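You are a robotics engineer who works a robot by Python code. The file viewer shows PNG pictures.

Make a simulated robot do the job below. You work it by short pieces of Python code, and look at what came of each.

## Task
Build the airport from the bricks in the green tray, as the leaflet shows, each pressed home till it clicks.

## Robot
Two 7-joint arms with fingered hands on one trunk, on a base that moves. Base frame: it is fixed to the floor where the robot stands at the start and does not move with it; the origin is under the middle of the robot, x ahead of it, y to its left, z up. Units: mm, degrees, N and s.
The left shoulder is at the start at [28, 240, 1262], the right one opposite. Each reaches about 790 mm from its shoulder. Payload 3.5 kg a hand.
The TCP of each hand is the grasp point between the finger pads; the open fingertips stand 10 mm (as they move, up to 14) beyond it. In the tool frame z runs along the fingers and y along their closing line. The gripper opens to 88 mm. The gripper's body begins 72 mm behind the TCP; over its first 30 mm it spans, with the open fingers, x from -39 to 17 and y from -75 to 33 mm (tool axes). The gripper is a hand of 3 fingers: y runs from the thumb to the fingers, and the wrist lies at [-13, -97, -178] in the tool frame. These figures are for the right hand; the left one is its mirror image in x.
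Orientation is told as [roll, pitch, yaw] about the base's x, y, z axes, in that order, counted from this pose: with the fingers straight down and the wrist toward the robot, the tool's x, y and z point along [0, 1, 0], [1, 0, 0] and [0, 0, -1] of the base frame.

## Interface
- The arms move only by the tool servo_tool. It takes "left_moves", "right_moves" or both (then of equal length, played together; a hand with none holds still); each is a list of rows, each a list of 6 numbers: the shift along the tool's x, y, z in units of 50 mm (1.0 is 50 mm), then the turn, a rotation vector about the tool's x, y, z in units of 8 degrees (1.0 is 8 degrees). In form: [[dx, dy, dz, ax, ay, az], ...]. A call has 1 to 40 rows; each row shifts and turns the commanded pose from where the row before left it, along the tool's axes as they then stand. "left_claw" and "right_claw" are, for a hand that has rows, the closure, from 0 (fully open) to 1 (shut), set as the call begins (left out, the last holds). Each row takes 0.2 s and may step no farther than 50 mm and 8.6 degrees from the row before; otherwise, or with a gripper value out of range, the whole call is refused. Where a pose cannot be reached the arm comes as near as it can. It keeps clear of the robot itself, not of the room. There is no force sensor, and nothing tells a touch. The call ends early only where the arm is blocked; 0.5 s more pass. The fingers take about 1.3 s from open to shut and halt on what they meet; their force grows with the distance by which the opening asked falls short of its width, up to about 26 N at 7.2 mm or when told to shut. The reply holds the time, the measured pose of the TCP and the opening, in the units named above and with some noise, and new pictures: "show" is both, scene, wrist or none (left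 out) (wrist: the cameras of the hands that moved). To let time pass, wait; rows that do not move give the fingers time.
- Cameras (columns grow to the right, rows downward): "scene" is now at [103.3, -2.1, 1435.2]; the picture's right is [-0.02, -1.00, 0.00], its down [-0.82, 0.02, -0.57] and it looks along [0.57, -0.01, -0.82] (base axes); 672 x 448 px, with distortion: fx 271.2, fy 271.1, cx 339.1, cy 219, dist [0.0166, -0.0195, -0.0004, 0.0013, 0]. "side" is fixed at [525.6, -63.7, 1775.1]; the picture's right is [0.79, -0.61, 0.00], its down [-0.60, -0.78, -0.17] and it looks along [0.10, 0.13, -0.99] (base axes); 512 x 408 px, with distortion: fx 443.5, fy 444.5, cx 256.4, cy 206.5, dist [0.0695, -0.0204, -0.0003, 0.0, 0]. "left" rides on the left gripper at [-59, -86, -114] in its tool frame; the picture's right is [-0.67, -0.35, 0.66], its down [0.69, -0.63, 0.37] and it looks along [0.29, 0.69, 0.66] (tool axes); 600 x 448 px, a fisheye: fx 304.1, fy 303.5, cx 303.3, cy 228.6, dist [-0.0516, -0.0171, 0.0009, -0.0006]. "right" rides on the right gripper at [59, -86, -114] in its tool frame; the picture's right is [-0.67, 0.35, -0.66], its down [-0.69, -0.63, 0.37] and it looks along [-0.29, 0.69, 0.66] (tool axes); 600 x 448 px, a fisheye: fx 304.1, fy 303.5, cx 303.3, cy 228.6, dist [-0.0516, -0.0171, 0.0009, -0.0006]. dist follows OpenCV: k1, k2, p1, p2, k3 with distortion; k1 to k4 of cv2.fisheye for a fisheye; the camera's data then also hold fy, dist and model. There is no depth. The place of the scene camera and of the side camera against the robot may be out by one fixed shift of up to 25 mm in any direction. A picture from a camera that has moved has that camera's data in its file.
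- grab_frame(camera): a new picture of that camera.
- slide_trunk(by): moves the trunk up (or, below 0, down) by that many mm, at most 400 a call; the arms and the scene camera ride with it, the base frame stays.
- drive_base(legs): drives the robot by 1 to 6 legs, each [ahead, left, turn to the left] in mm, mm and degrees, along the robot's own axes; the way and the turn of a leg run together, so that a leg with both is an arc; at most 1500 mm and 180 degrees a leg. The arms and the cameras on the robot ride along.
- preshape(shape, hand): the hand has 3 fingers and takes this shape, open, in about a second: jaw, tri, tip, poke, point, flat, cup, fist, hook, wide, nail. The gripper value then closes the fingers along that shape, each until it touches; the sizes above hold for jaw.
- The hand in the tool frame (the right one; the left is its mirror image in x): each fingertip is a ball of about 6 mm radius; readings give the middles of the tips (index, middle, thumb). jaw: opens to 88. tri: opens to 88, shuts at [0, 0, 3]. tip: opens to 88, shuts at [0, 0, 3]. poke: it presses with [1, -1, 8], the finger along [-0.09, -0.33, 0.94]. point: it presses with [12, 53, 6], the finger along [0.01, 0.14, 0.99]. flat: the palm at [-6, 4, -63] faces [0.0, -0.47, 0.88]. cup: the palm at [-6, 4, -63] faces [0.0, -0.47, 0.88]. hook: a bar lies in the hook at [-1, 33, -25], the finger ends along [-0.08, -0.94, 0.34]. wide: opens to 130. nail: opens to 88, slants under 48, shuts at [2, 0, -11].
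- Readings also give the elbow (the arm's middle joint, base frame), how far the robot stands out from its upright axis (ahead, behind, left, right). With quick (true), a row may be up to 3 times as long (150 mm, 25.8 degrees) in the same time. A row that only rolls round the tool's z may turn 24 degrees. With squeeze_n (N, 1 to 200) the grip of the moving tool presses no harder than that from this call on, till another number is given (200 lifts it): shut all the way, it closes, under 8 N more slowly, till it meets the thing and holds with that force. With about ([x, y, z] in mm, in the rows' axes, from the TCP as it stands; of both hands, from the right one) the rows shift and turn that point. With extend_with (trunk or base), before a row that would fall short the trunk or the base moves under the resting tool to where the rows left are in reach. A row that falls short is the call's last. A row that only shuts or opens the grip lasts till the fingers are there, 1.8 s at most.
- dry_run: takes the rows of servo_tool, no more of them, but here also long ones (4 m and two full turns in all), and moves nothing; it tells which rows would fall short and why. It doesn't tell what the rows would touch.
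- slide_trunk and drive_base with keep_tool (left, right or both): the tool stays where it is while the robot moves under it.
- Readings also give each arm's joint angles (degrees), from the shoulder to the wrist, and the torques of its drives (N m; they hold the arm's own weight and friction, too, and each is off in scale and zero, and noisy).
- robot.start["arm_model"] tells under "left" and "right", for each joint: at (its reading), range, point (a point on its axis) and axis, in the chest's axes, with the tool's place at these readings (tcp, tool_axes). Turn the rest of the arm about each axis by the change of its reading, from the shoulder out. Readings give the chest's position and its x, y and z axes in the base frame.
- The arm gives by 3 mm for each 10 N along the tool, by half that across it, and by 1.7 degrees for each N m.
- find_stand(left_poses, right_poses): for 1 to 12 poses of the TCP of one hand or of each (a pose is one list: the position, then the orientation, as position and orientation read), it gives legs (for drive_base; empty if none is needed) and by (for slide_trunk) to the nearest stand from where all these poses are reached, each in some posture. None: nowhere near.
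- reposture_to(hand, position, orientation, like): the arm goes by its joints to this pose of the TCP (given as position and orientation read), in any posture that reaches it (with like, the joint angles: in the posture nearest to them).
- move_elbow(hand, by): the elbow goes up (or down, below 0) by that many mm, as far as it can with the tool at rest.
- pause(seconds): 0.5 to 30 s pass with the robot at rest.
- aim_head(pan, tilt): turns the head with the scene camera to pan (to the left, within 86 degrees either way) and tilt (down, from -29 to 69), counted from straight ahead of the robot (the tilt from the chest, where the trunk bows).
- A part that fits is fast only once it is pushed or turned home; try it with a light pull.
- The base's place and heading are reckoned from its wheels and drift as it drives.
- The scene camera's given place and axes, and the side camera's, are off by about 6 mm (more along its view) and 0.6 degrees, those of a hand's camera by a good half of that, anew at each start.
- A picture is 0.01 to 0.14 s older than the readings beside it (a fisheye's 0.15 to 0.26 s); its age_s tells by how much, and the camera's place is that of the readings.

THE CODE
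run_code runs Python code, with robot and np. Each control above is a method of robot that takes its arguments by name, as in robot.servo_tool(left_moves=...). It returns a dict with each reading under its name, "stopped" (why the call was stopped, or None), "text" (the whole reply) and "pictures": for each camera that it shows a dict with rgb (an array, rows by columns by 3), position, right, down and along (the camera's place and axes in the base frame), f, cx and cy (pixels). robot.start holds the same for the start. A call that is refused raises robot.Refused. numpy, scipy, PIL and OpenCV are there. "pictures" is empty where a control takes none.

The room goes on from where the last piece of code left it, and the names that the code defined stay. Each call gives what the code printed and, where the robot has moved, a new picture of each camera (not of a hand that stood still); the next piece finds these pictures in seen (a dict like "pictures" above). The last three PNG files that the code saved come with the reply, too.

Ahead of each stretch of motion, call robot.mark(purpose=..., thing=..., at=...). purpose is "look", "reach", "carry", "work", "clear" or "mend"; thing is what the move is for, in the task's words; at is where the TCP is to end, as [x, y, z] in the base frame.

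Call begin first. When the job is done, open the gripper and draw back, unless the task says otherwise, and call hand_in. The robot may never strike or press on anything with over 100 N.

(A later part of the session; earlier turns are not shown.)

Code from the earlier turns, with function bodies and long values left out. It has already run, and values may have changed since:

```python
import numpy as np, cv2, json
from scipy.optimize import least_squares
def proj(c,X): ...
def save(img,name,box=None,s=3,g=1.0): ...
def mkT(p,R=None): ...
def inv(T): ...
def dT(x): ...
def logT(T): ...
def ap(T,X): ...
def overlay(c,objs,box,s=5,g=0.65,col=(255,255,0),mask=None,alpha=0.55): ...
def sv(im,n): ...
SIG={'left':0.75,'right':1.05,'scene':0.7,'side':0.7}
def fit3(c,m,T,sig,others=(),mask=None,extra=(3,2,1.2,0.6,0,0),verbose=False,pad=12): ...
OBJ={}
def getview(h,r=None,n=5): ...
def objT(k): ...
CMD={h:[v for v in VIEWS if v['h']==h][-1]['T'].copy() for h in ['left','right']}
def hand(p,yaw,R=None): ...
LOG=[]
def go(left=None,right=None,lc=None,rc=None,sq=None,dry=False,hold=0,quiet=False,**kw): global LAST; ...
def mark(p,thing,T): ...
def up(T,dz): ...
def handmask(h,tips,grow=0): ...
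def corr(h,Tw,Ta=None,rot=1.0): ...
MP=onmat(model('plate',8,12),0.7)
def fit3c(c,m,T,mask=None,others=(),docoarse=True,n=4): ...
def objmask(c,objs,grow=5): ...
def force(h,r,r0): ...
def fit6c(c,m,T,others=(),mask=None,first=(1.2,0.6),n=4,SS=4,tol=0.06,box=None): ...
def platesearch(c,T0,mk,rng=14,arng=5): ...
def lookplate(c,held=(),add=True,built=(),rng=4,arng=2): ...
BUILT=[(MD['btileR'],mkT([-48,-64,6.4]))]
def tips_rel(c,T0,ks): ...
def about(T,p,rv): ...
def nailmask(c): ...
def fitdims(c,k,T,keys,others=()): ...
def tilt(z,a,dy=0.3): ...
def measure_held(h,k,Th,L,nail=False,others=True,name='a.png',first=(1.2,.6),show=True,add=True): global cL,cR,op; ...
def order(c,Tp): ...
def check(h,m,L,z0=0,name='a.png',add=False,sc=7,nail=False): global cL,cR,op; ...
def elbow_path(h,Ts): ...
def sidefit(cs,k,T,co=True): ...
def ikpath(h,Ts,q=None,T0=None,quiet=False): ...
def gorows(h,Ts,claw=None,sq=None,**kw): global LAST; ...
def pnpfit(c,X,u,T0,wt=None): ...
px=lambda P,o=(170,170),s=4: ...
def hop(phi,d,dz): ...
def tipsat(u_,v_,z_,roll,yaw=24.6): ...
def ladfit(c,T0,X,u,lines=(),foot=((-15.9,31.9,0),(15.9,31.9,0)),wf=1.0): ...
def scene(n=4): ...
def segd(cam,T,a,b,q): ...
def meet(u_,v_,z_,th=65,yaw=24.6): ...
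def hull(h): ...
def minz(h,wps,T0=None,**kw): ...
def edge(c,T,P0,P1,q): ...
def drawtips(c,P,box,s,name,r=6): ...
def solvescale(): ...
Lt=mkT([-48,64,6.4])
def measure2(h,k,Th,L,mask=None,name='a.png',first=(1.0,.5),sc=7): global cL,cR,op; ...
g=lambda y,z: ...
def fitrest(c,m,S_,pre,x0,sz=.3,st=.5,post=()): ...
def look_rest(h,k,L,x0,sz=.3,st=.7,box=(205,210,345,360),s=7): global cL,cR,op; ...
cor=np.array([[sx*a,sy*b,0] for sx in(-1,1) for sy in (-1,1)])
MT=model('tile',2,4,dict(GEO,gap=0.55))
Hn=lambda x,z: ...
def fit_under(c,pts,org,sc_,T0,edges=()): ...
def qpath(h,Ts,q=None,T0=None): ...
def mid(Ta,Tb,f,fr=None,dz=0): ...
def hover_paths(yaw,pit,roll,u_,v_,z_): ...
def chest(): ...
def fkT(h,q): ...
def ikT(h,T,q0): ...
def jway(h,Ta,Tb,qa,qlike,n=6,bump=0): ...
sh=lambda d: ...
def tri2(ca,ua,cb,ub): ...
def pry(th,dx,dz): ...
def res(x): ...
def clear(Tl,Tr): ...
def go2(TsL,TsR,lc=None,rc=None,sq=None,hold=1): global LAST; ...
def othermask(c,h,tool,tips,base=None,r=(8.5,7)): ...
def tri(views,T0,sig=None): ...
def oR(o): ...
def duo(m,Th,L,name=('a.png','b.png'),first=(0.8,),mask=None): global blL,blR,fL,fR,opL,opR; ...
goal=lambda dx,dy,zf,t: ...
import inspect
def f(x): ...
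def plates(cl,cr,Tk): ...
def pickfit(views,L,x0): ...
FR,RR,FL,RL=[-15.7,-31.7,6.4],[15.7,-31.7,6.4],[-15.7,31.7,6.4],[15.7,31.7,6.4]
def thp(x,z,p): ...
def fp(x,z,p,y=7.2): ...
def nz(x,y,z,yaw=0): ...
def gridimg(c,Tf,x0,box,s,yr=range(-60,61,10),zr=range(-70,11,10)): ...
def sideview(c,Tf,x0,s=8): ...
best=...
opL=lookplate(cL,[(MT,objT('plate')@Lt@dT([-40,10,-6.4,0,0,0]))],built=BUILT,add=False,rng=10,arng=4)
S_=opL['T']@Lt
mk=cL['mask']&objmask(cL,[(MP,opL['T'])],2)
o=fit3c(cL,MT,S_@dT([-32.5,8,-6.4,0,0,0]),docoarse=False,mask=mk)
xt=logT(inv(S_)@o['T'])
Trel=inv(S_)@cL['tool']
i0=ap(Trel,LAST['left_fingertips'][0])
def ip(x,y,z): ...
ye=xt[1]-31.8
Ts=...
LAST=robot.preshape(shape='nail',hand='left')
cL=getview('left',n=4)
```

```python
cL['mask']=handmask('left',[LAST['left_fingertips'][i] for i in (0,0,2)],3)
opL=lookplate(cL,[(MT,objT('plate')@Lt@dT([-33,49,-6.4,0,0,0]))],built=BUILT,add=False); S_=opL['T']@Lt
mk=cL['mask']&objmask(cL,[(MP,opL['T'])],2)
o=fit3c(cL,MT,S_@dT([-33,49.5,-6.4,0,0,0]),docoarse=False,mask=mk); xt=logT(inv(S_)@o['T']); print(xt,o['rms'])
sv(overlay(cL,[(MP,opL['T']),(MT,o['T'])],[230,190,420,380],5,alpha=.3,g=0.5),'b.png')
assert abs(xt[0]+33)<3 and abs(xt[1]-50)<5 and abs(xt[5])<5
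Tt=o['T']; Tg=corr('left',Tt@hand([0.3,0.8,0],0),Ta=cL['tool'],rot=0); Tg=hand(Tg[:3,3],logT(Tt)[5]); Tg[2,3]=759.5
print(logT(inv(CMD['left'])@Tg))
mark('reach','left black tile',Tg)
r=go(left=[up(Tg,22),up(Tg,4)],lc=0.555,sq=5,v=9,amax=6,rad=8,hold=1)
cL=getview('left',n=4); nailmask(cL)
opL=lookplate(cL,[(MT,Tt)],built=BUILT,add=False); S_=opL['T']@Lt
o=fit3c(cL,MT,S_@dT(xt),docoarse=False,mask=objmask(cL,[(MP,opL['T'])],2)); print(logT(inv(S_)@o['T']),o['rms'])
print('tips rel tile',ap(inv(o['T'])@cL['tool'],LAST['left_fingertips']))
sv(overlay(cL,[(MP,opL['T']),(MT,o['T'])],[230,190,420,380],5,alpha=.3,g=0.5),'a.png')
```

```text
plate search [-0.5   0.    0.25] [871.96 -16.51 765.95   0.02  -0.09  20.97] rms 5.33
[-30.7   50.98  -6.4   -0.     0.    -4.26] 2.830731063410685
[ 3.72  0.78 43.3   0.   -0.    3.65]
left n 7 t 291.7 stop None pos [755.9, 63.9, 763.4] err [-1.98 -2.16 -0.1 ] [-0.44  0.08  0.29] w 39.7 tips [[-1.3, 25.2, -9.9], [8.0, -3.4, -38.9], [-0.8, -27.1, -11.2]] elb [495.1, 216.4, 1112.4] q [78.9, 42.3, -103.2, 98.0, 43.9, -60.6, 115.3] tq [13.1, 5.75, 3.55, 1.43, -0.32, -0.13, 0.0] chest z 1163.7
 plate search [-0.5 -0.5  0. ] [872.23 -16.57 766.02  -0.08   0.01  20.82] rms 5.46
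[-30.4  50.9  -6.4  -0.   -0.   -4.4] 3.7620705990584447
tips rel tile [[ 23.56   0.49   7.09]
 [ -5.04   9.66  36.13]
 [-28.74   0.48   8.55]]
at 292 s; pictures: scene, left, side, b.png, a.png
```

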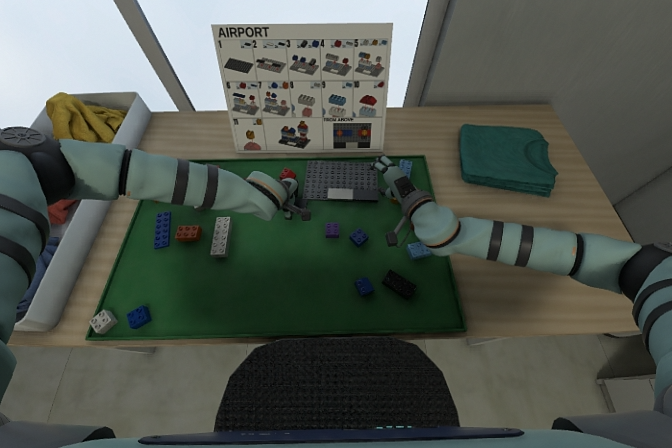

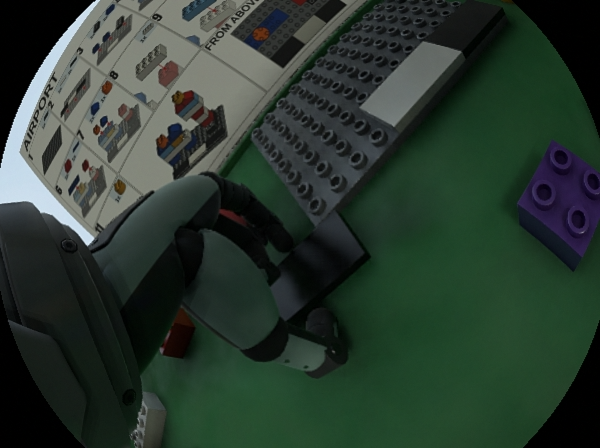

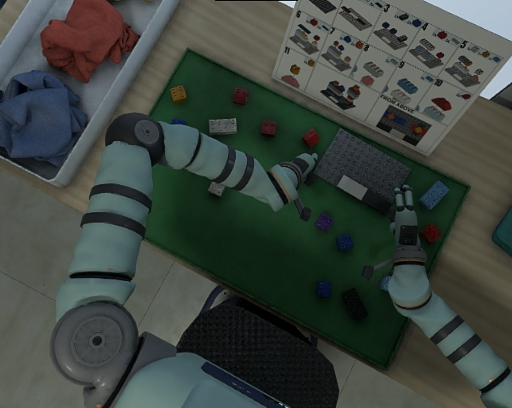

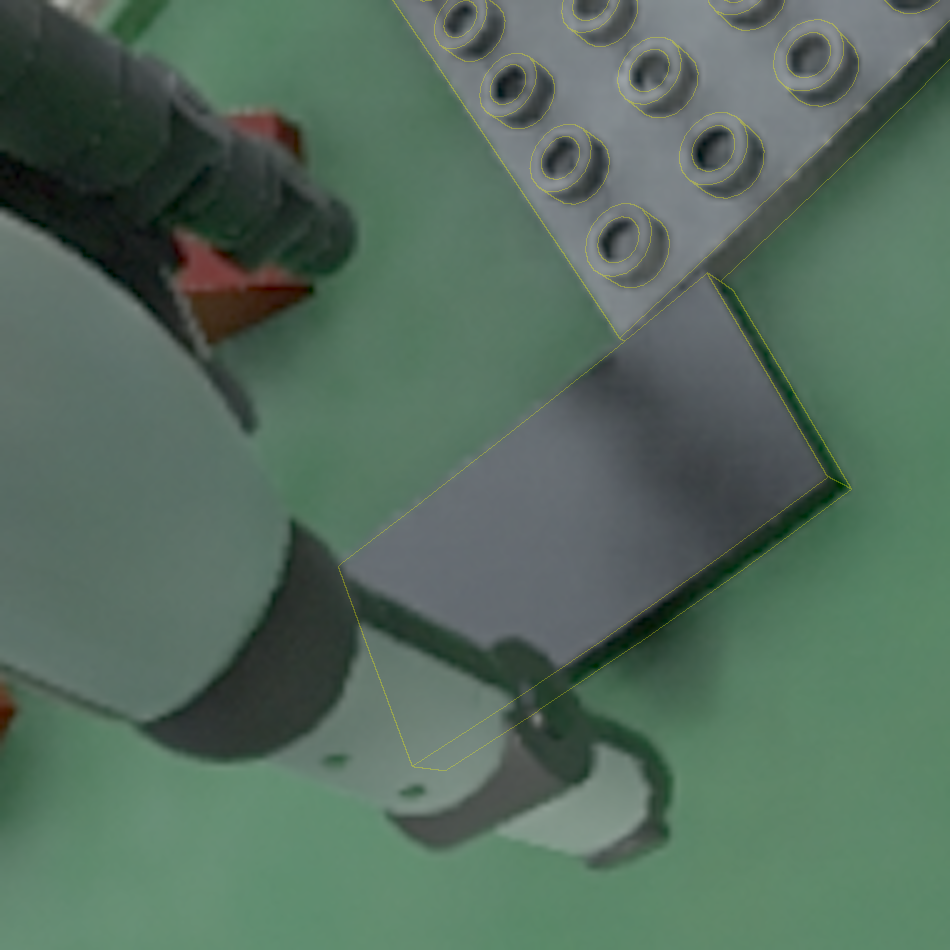

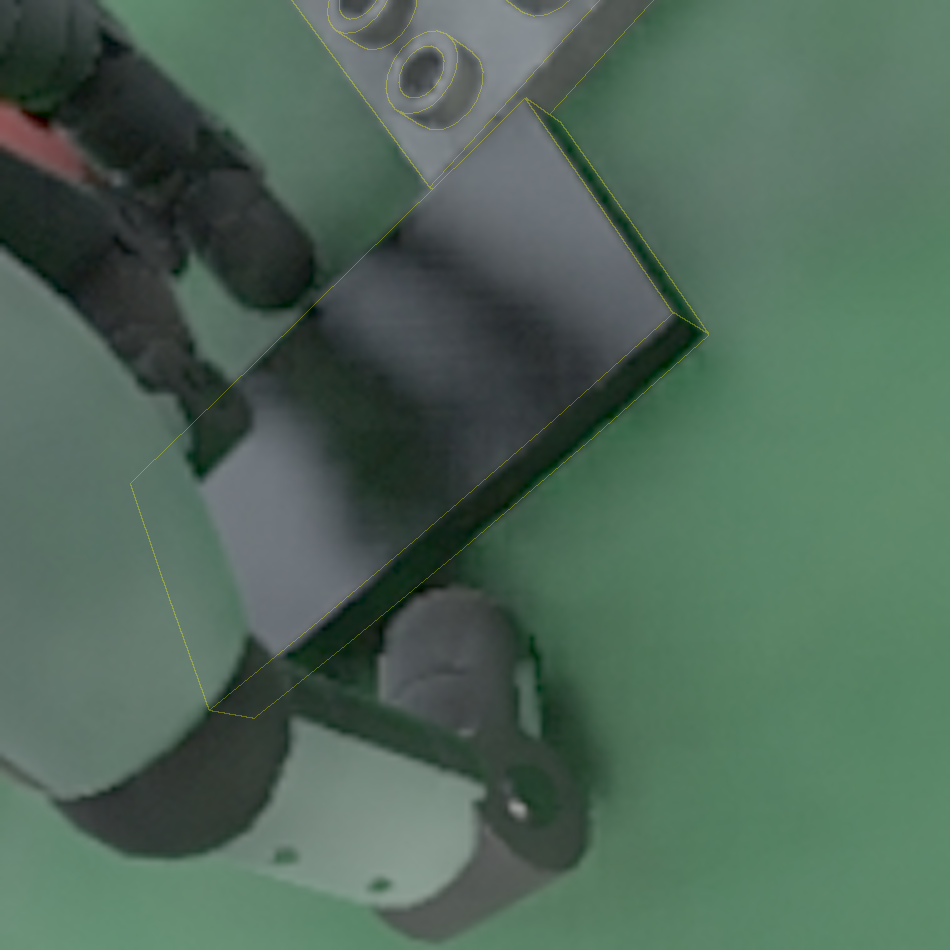

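```python
Tt=o['T']
Tg=CMD['left'].copy(); Tg[:3,3]+=Tt[:3,:3]@[2.2,-0.4,0]; Tg[2,3]=757.7
r0=LAST
r=gorows('left',[up(Tg,4.5),Tg]); print(force('left',r,r0))
r=gorows('left',[Tg]*5,claw=0.735,sq=6)
cP=getview('left',n=1)
mark('carry','left black tile',up(Tg,20))
r=gorows('left',[up(Tg,5),up(Tg,12),up(Tg,20),up(Tg,20)])
cL=getview('left',n=3); cR=getview('right',n=3)
save(cL['rgb'],'a.png',[230,170,420,380],5,0.45); save(cP['rgb'],'b.png',[230,170,420,380],4,0.45); save(cR['rgb'],'c.png',[20,70,150,200],7,0.5)
```

```text
left t 292.5 stop None pos [759.0, 65.4, 762.1] err [-1.1 -0.9  4.4] w 39.9 tips [[-0.5, 26.4, -11.0], [8.0, -3.4, -38.9], [-1.1, -26.0, -11.3]] tq [10.04, 4.15, 2.11, 1.23, 0.17, 0.31, -0.06]
[-1.12  2.12  8.05]
left t 294.0 stop None pos [758.5, 65.6, 759.9] err [-1.6 -0.7  2.2] w 21.0 tips [[-2.3, 14.1, -11.9], [7.1, -2.5, -45.0], [-0.9, -16.5, -13.0]] tq [10.76, 4.06, 2.59, 1.76, 0.08, 0.37, -0.05]
left t 295.1 stop None pos [758.1, 64.5, 776.4] err [-2.  -1.8 -1.3] w 23.7 tips [[-1.9, 17.9, -11.3], [6.8, -2.8, -39.3], [-1.0, -18.1, -11.7]] tq [13.46, 5.0, 3.74, 0.7, -0.24, 0.06, -0.04]
at 295 s; pictures: scene, left, side, a.png, b.png, c.png
```

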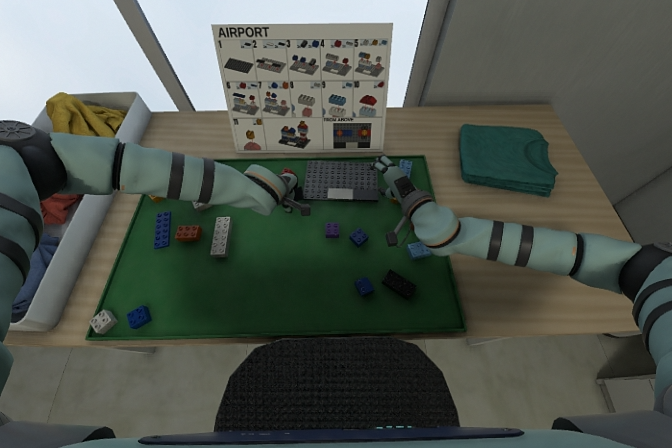

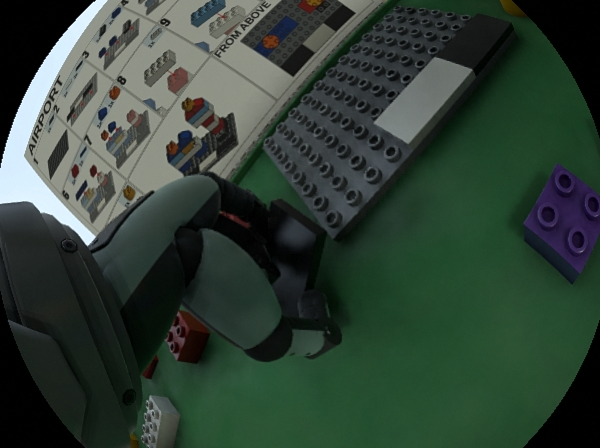

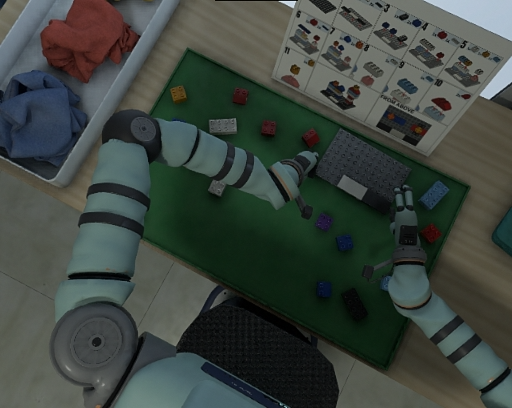

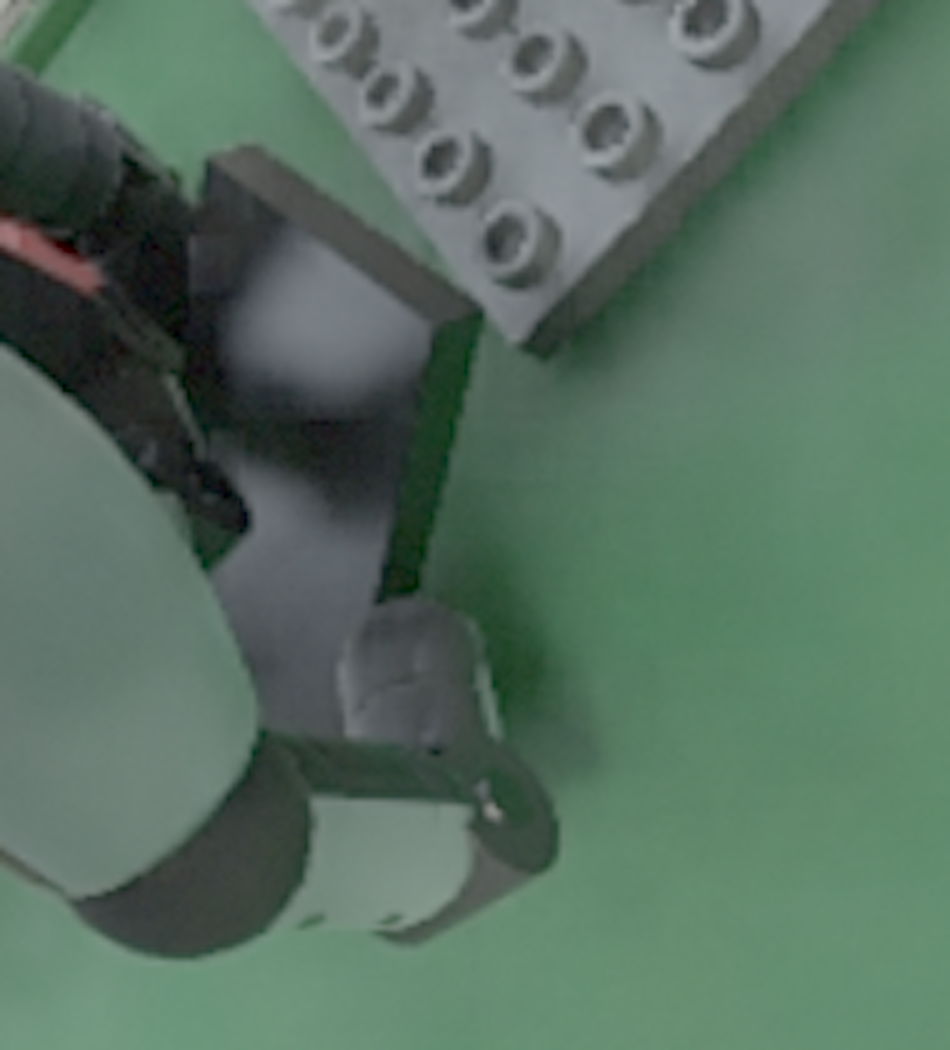

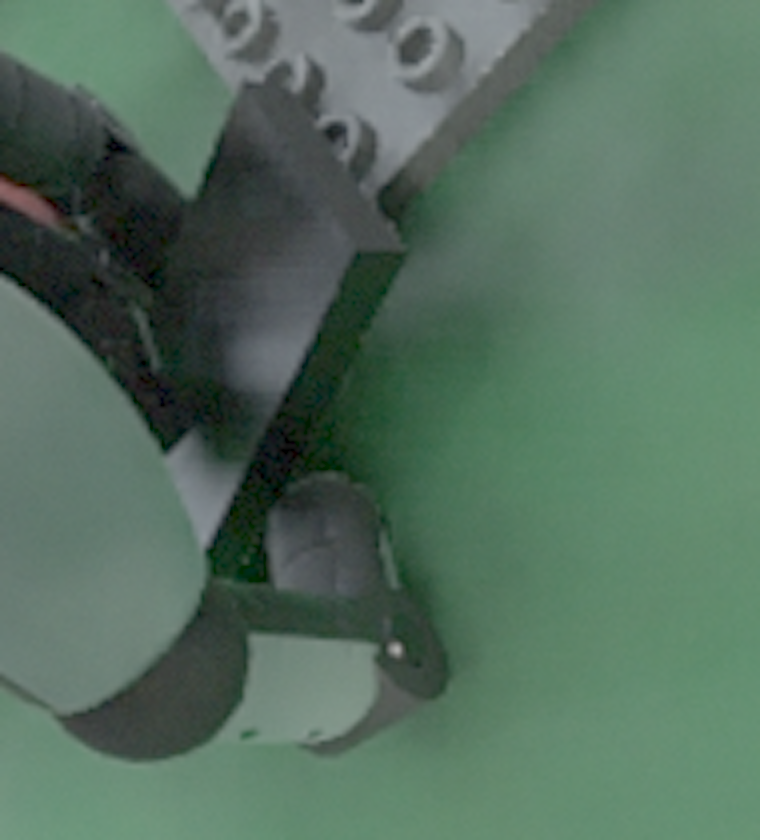

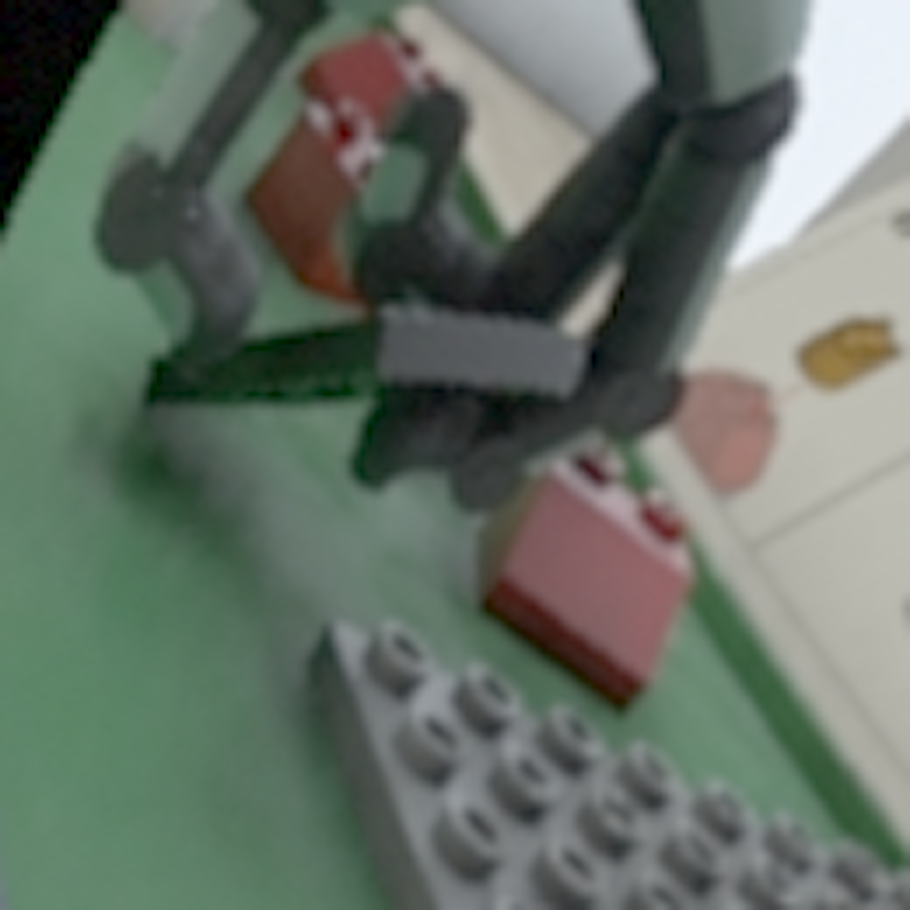

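```python
cL=getview('left',n=4); cR=getview('right',n=4); nailmask(cL)
Tk=objT('plate')@Lt@dT([-32,55,8,-25,0,35])
opL=lookplate(cL,[(MT,Tk)],built=BUILT,add=False); S_=opL['T']@Lt
cR['mask']=handmask('right',LAST['right_fingertips'],1)
opR=fit6c(cR,MP,opL['T'],mask=cR['mask']&objmask(cR,[(mm,opL['T']@l) for mm,l in BUILT],3),first=(1.2,.6)); print('R',logT(inv(opL['T'])@opR['T']),opR['rms'])
FRb,RRb,FLb,RLb=[-15.7,-31.7,0],[15.7,-31.7,0],[-15.7,31.7,0],[15.7,31.7,0]
Lk=pickfit([(cL,opL['T'],[RR,FR,FRb,RRb],px([[205,160],[437,325],[482,312],[250,143]],[230,170],5)),(cR,opR['T'],[FR,FRb,RR,RRb,FLb],px([[385,315],[380,372],[588,342],[578,395],[147,405]],[20,70],7))],Lt,[-32,55,8,-25,0,35])
print(ap(inv(Lt)@Lk,cor)); print('tips',ap(inv(S_)@cL['tool'],LAST['left_fingertips'])); print('tips rel tile',ap(inv(opL['T']@Lk)@cL['tool'],LAST['left_fingertips']))
sv(overlay(cL,[(MP,opL['T']),(MT,opL['T']@Lk)],[230,170,420,380],5,alpha=.3,g=0.45),'a.png'); sv(overlay(cR,[(MP,opR['T']),(MT,opR['T']@Lk)],[20,70,150,200],7,alpha=.3,g=0.5),'b.png')
```

```text
plate search [ 1.    0.   -0.25] [872.36 -15.93 766.87   0.1    0.08  20.82] rms 5.14
R [ 0.51  0.62 -1.74 -0.1  -0.08  0.14] 5.574766845158533
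[-21.86  53.52  15.22 -32.63 -17.18   7.42] [-1.4 -0.9 -0.8  0.9  0.9 -0.8  0.3 -0.4  0.3 -0.2 -0.8  0.6 -0.9 -0.1 -1.   0.4 -0.5 -0.2]
[[-35.73  23.64  28.84]
 [-38.16  76.95  -6.13]
 [ -5.56  30.09  36.57]
 [ -7.99  83.39   1.6 ]]
tips [[-11.51  49.18  14.9 ]
 [-31.56  59.36  42.87]
 [-47.37  52.45  15.32]]
tips rel tile [[  8.86  -3.84  -5.73]
 [ -1.29  -9.91  28.16]
 [-24.39   0.02   7.56]]
at 295 s; pictures: a.png, b.png
```

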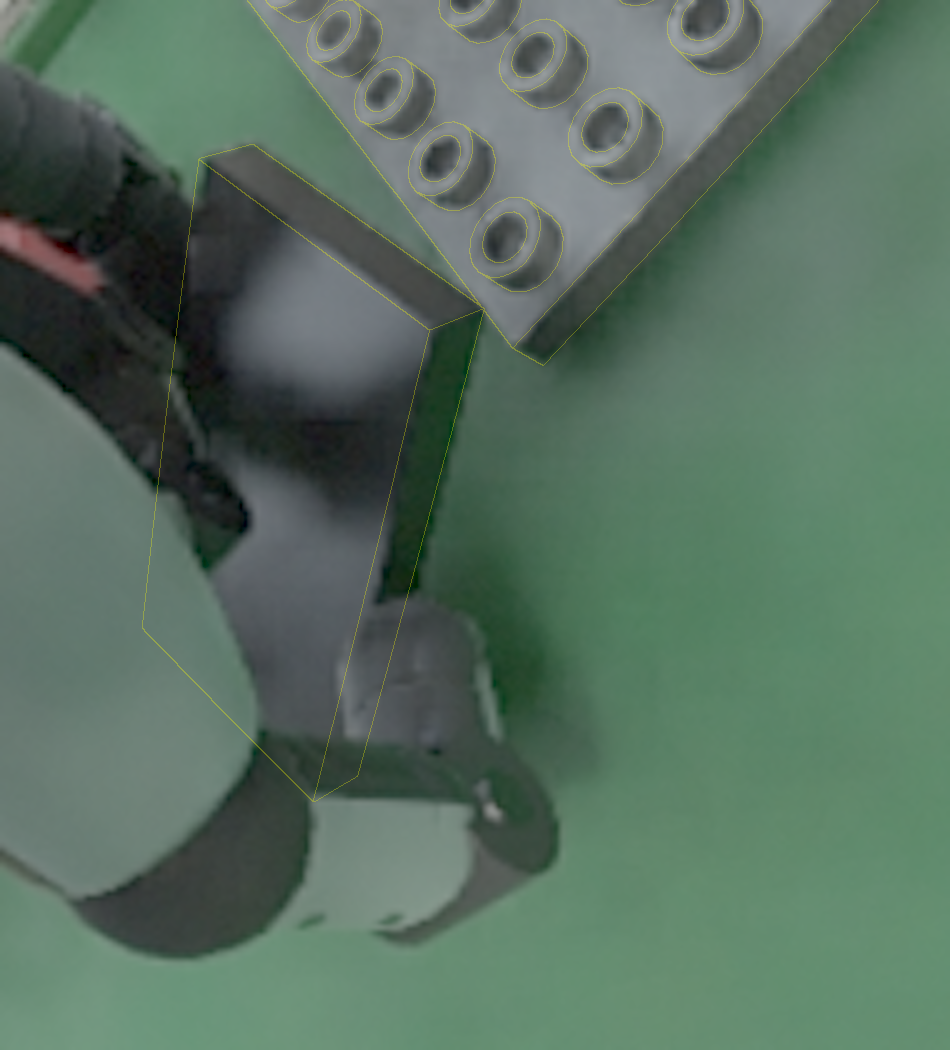

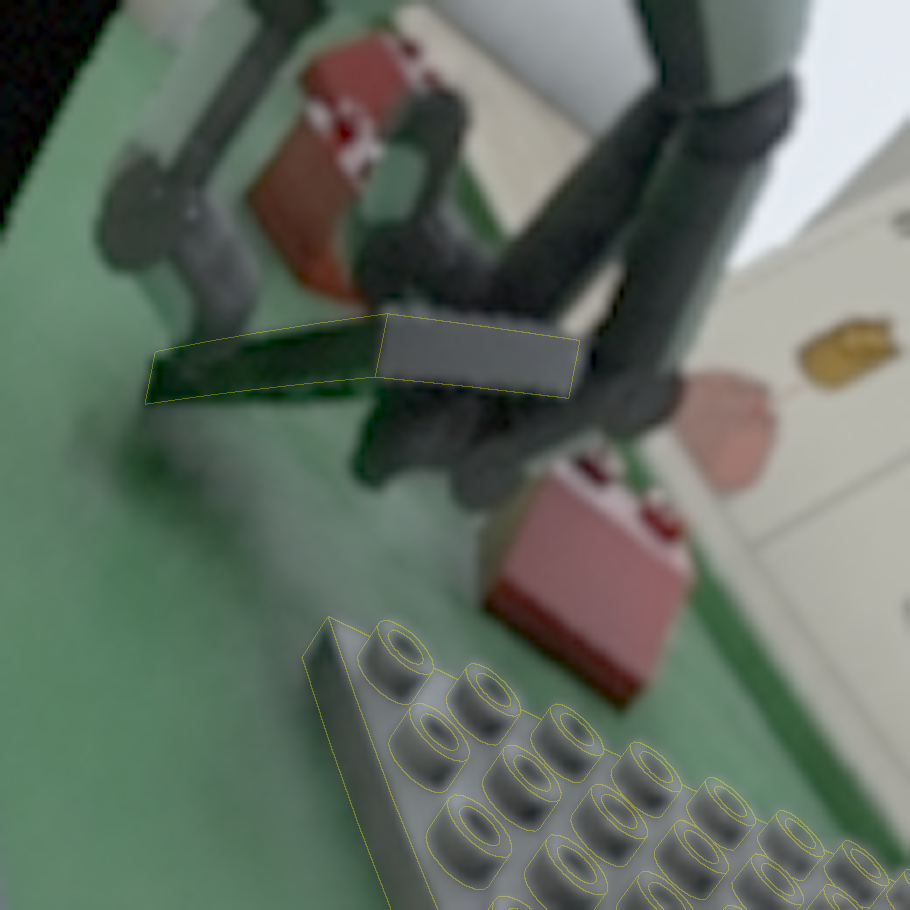

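```python
T1=CMD['left'].copy(); T1[:3,3]+=S_[:3,:3]@[-12,6,0]; T1[2,3]=761.5
mark('mend','left black tile',T1)
r=gorows('left',[mid(CMD['left'],T1,0.3,dz=1.5),mid(CMD['left'],T1,0.75,dz=2),T1])
r=gorows('left',[T1,T1,T1],claw=0.51)
cL=getview('left',n=3); cR=getview('right',n=3)
save(cL['rgb'],'a.png',[230,170,420,380],5,0.45); save(cR['rgb'],'c.png',[10,70,140,200],7,0.5)
```

```text
left t 296.0 stop None pos [746.4, 65.3, 760.2] err [-0.35 -2.34 -1.3 ] w 23.8 tips [[-1.9, 17.9, -11.3], [6.8, -2.8, -39.3], [-1.0, -18.1, -11.7]] tq [12.04, 4.94, 3.23, 1.62, -0.14, 0.17, -0.04]
left t 297.4 stop None pos [746.2, 64.9, 760.6] err [-0.55 -2.74 -0.9 ] w 43.2 tips [[-0.9, 27.8, -11.2], [6.8, -2.8, -39.3], [-0.2, -29.0, -10.8]] tq [11.58, 5.19, 2.86, 0.78, -0.23, -0.01, -0.05]
at 297 s; pictures: scene, left, side, a.png, c.png
```

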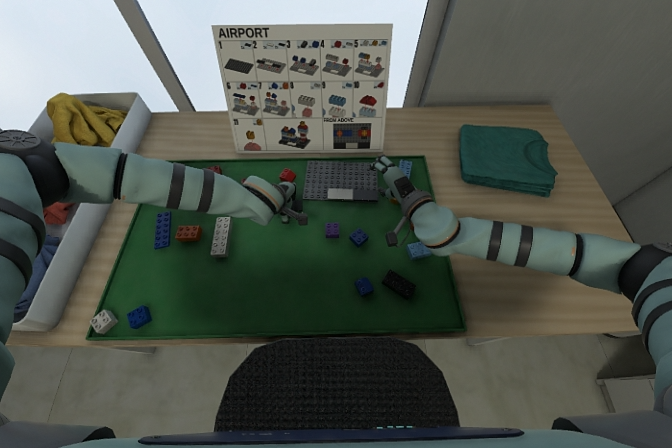

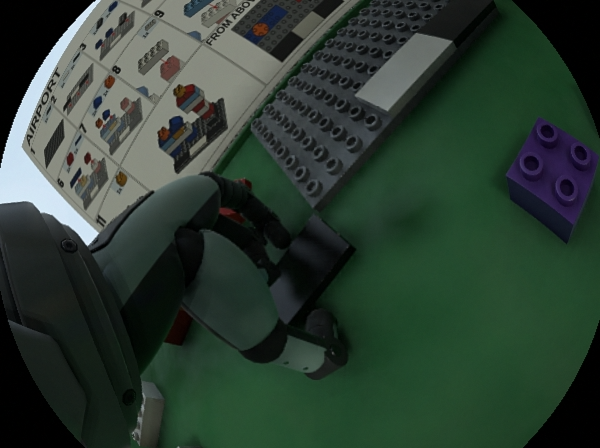

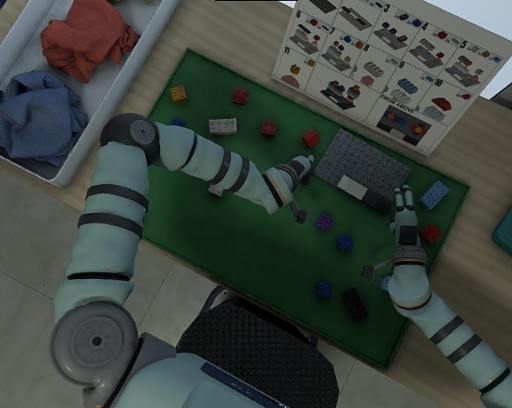

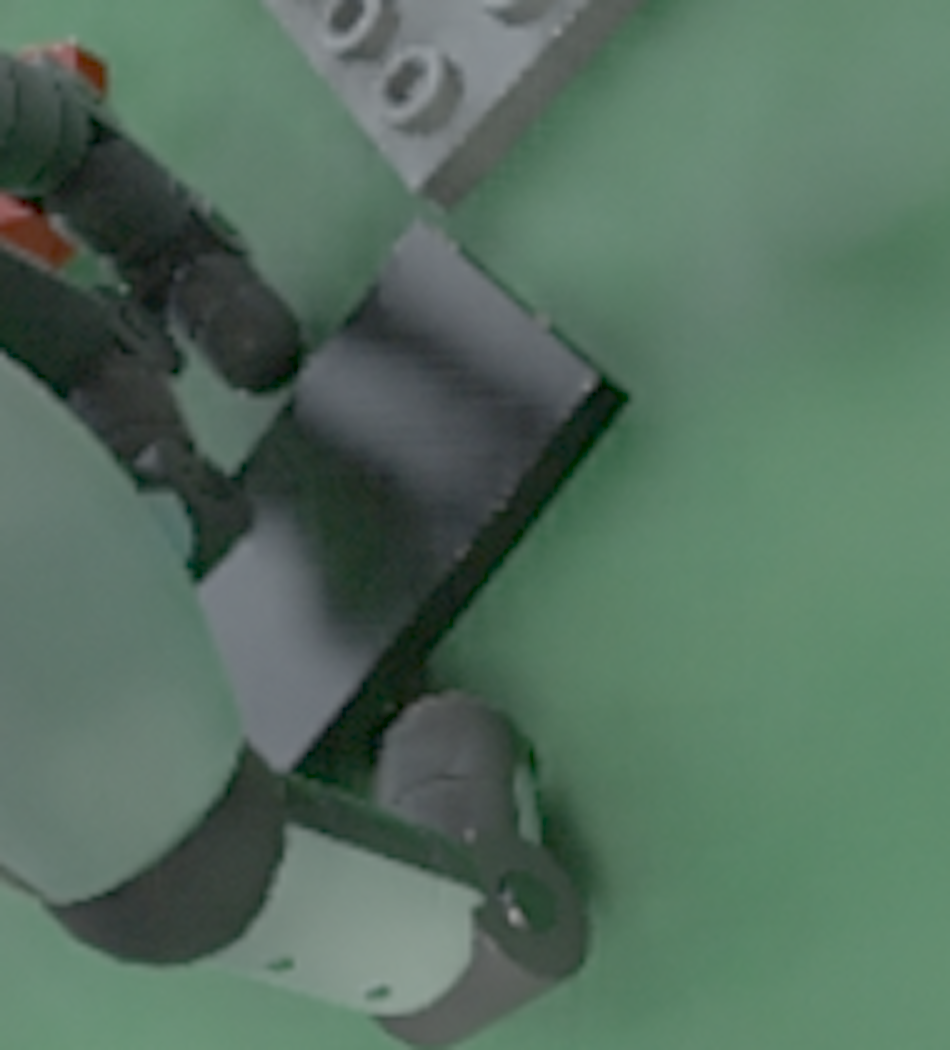

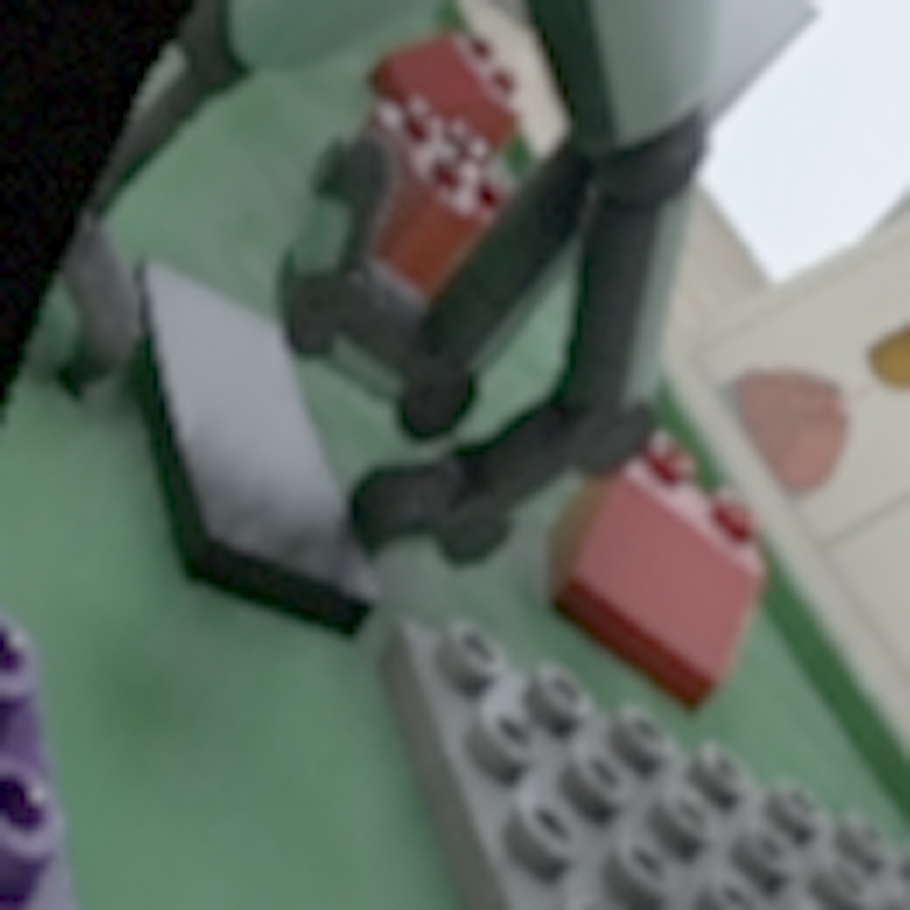

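```python
for i,j in [(8,10),(9,10),(38,40),(39,40),(51,53),(52,53),(56,58),(57,58),(70,73),(71,73),(75,77),(76,77),(78,77),(79,77),(81,77),(82,77),(97,99),(98,99)]:
    h=LOG[i][0]; print(i,force(h,LOG[i][2],LOG[j][2]).round(1), LOG[i][2][h+'_width'])
n=len(LOG)
for i in (n-7,n-6,n-5,n-4,n-2,n-1): print(i,LOG[i][2]['time_s'],force('left',LOG[i][2],LOG[n-3][2]).round(1),LOG[i][2]['left_width'])
cL=getview('left',n=4); nailmask(cL)
Tk=objT('plate')@Lt@dT([-40,57,-6.4,0,0,8])
opL=lookplate(cL,[(MT,Tk)],built=BUILT,add=False); S_=opL['T']@Lt
o=fit3c(cL,MT,S_@dT([-40,57,-6.4,0,0,8]),docoarse=True,mask=objmask(cL,[(MP,opL['T'])],2)); xt=logT(inv(S_)@o['T']); print(xt,o['rms'])
print('tips rel tile',ap(inv(o['T'])@cL['tool'],LAST['left_fingertips']))
sv(overlay(cL,[(MP,opL['T']),(MT,o['T'])],[230,190,420,380],5,alpha=.3,g=0.5),'a.png')
sv(sideview(cR,cL['tool'],-1,10),'b.png')
```

```text
8 [1.2 0.6 2. ] 41.8
9 [0.9 0.2 1.6] 31.6
38 [-0.3  0.3  3.5] 39.0
39 [ 0.9 -0.1  3.2] 31.4
51 [ 2.8 -0.   1.3] 40.7
52 [ 4.6 -0.3 -1. ] 31.8
56 [ 2.2 -0.2  3.4] 40.4
57 [ 4.3 -1.2  2.7] 30.8
70 [ 1.2 -0.4  3.6] 40.4
71 [-0.5 -0.1  3.5] 29.1
75 [-1.   0.8  8. ] 39.5
76 [-0.  -0.3  6.2] 29.9
78 [-3.3 -0.5  8.1] 40.5
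79 [-0.5 -0.6  6.9] 29.8
81 [-1.2  0.2  8.8] 39.7
82 [1.2 0.1 4.7] 12.6
97 [-3.4  1.3  9.8] 40.3
98 [-2.2  0.7  6.8] 22.0
147 288.9 [ 0.3 -1.  -0.9] 3.9
148 291.7 [ 1.9 -1.6 -2.5] 39.7
149 292.5 [0.8 0.5 5.5] 39.9
150 294.0 [1.8 0.6 3.2] 21.0
152 296.0 [ 1.9 -0.3 -0.1] 23.8
153 297.4 [-0.2 -0.5  2.5] 43.2
 plate search [-2.    1.   -0.25] [872.26 -15.95 765.08   0.07   0.03  20.92] rms 5.42
[-34.23  63.75  -6.41  -0.     0.     7.8 ] 5.574127389452523
tips rel tile [[ 19.26 -11.4    6.65]
 [ -9.04   2.42  34.82]
 [-36.24   0.72   6.45]]
at 297 s; pictures: a.png, b.png
```

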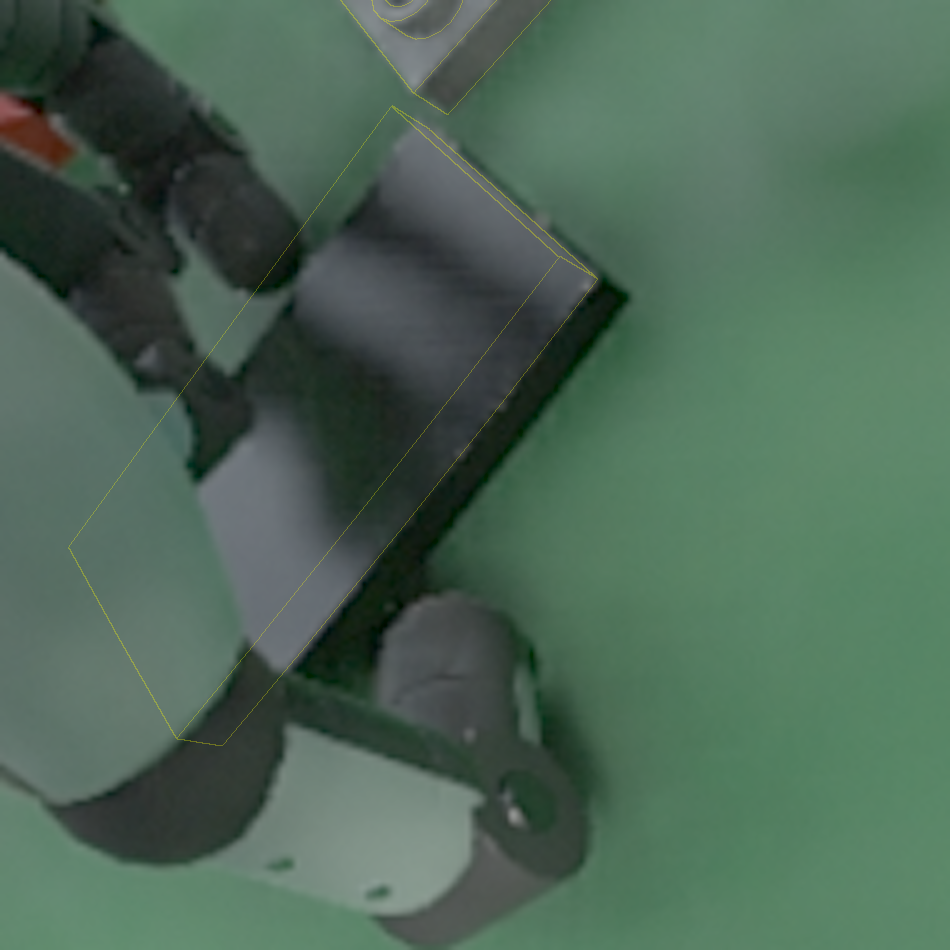

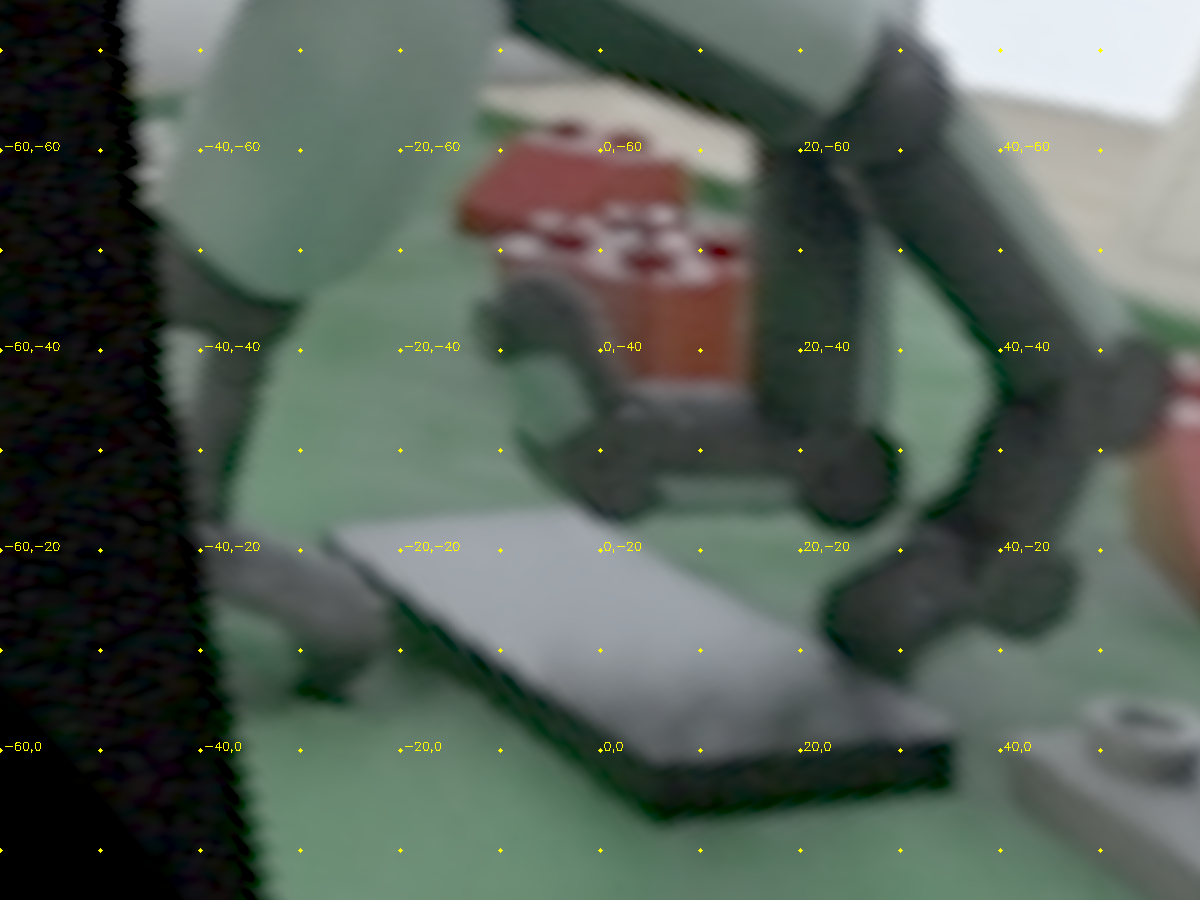

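```python
def pick3(c,T0,X,u):
    s=least_squares(lambda x:(proj(c,ap(T0@dT([x[0],x[1],0,0,0,x[2]]),np.array(X,float)))-u).ravel(),np.zeros(3)); print('pick',s.x,s.fun.round(1)); return T0@dT([s.x[0],s.x[1],0,0,0,s.x[2]])
T0=pick3(cL,o['T'],[RR,FR,FRb],px([[422,120],[597,277],[629,297]],[230,190],5))
o=fit3(cL,MT,T0,SIG['left'],(),cL['mask']&objmask(cL,[(MP,opL['T'])],2),extra=(0.6,0.3,0,0),pad=9); xt=logT(inv(S_)@o['T']); print(logT(inv(S_)@T0),xt,o['rms'])
print('tips rel tile',ap(inv(o['T'])@cL['tool'],LAST['left_fingertips']))
sv(overlay(cL,[(MP,opL['T']),(MT,o['T'])],[230,190,420,380],5,alpha=.3,g=0.5),'a.png')
```

```text
pick [-4.44 -0.67 -0.26] [-0.8 -0.6 -0.2  0.   0.8  0.4]
[-38.54  62.48  -6.41  -0.     0.     7.54] [-38.91  62.15  -6.41  -0.     0.     7.99] 4.769034210820044
tips rel tile [[ 24.07 -10.53   6.65]
 [ -4.18   3.38  34.82]
 [-31.39   1.77   6.45]]
at 297 s; pictures: a.png
```

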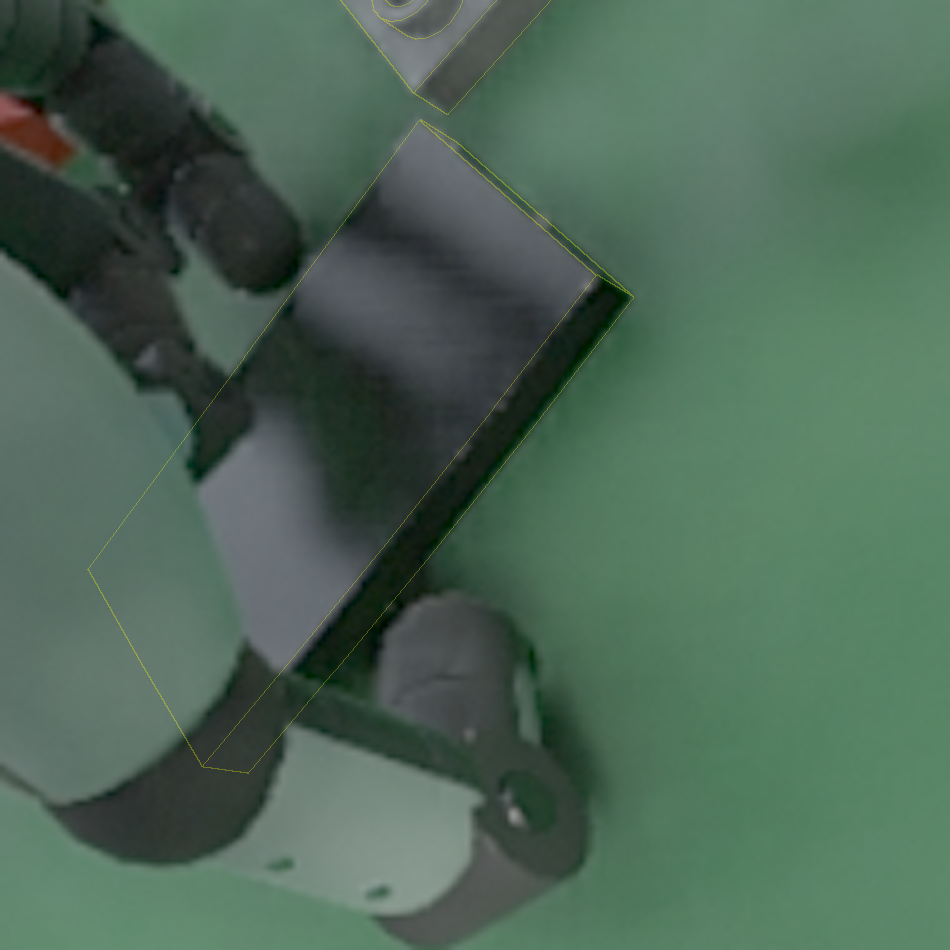

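```python
Tt=o['T']
Tg=corr('left',Tt@hand([0.5,1.4,0],1.2),Ta=cL['tool'],rot=0); Tg=hand(Tg[:3,3],logT(Tt)[5]+1.0); Tg[2,3]=758.8
mark('reach','left black tile',Tg)
rfree=LOG[-3][2]
A=mid(CMD['left'],Tg,0.4); A[2,3]=764.5
r=gorows('left',[A,up(Tg,5.5),Tg],claw=0.555,sq=5); print(force('left',r,rfree))
c0=getview('left',n=2); nailmask(c0); tips0=LAST['left_fingertips']
r=gorows('left',[Tg]*2,claw=0.714,sq=5); print(force('left',r,rfree))
cR=getview('right',n=3); cL=getview('left',n=3); nailmask(cL)
save(c0['rgb'],'b.png',[230,190,420,380],4,0.45); save(cL['rgb'],'a.png',[230,190,420,380],5,0.45); sv(sideview(cR,cL['tool'],-1,10)[300:],'c.png')
```

```text
left t 298.4 stop None pos [746.2, 73.6, 760.8] err [-1.01 -0.47  2.  ] w 40.7 tips [[-1.4, 26.1, -10.7], [6.9, -3.0, -38.6], [-0.4, -26.2, -11.7]] tq [10.98, 4.25, 2.69, 1.61, -0.03, 0.22, -0.08]
[1.48 0.1  2.32]
left t 299.3 stop None pos [746.0, 71.7, 760.3] err [-1.21 -2.37  1.5 ] w 29.2 tips [[-0.8, 18.8, -10.9], [6.9, -3.0, -38.6], [-1.0, -21.0, -12.1]] tq [11.1, 4.03, 2.77, 1.43, -0.05, 0.21, -0.07]
[1.   0.31 2.66]
at 299 s; pictures: scene, left, side, b.png, a.png, c.png
```

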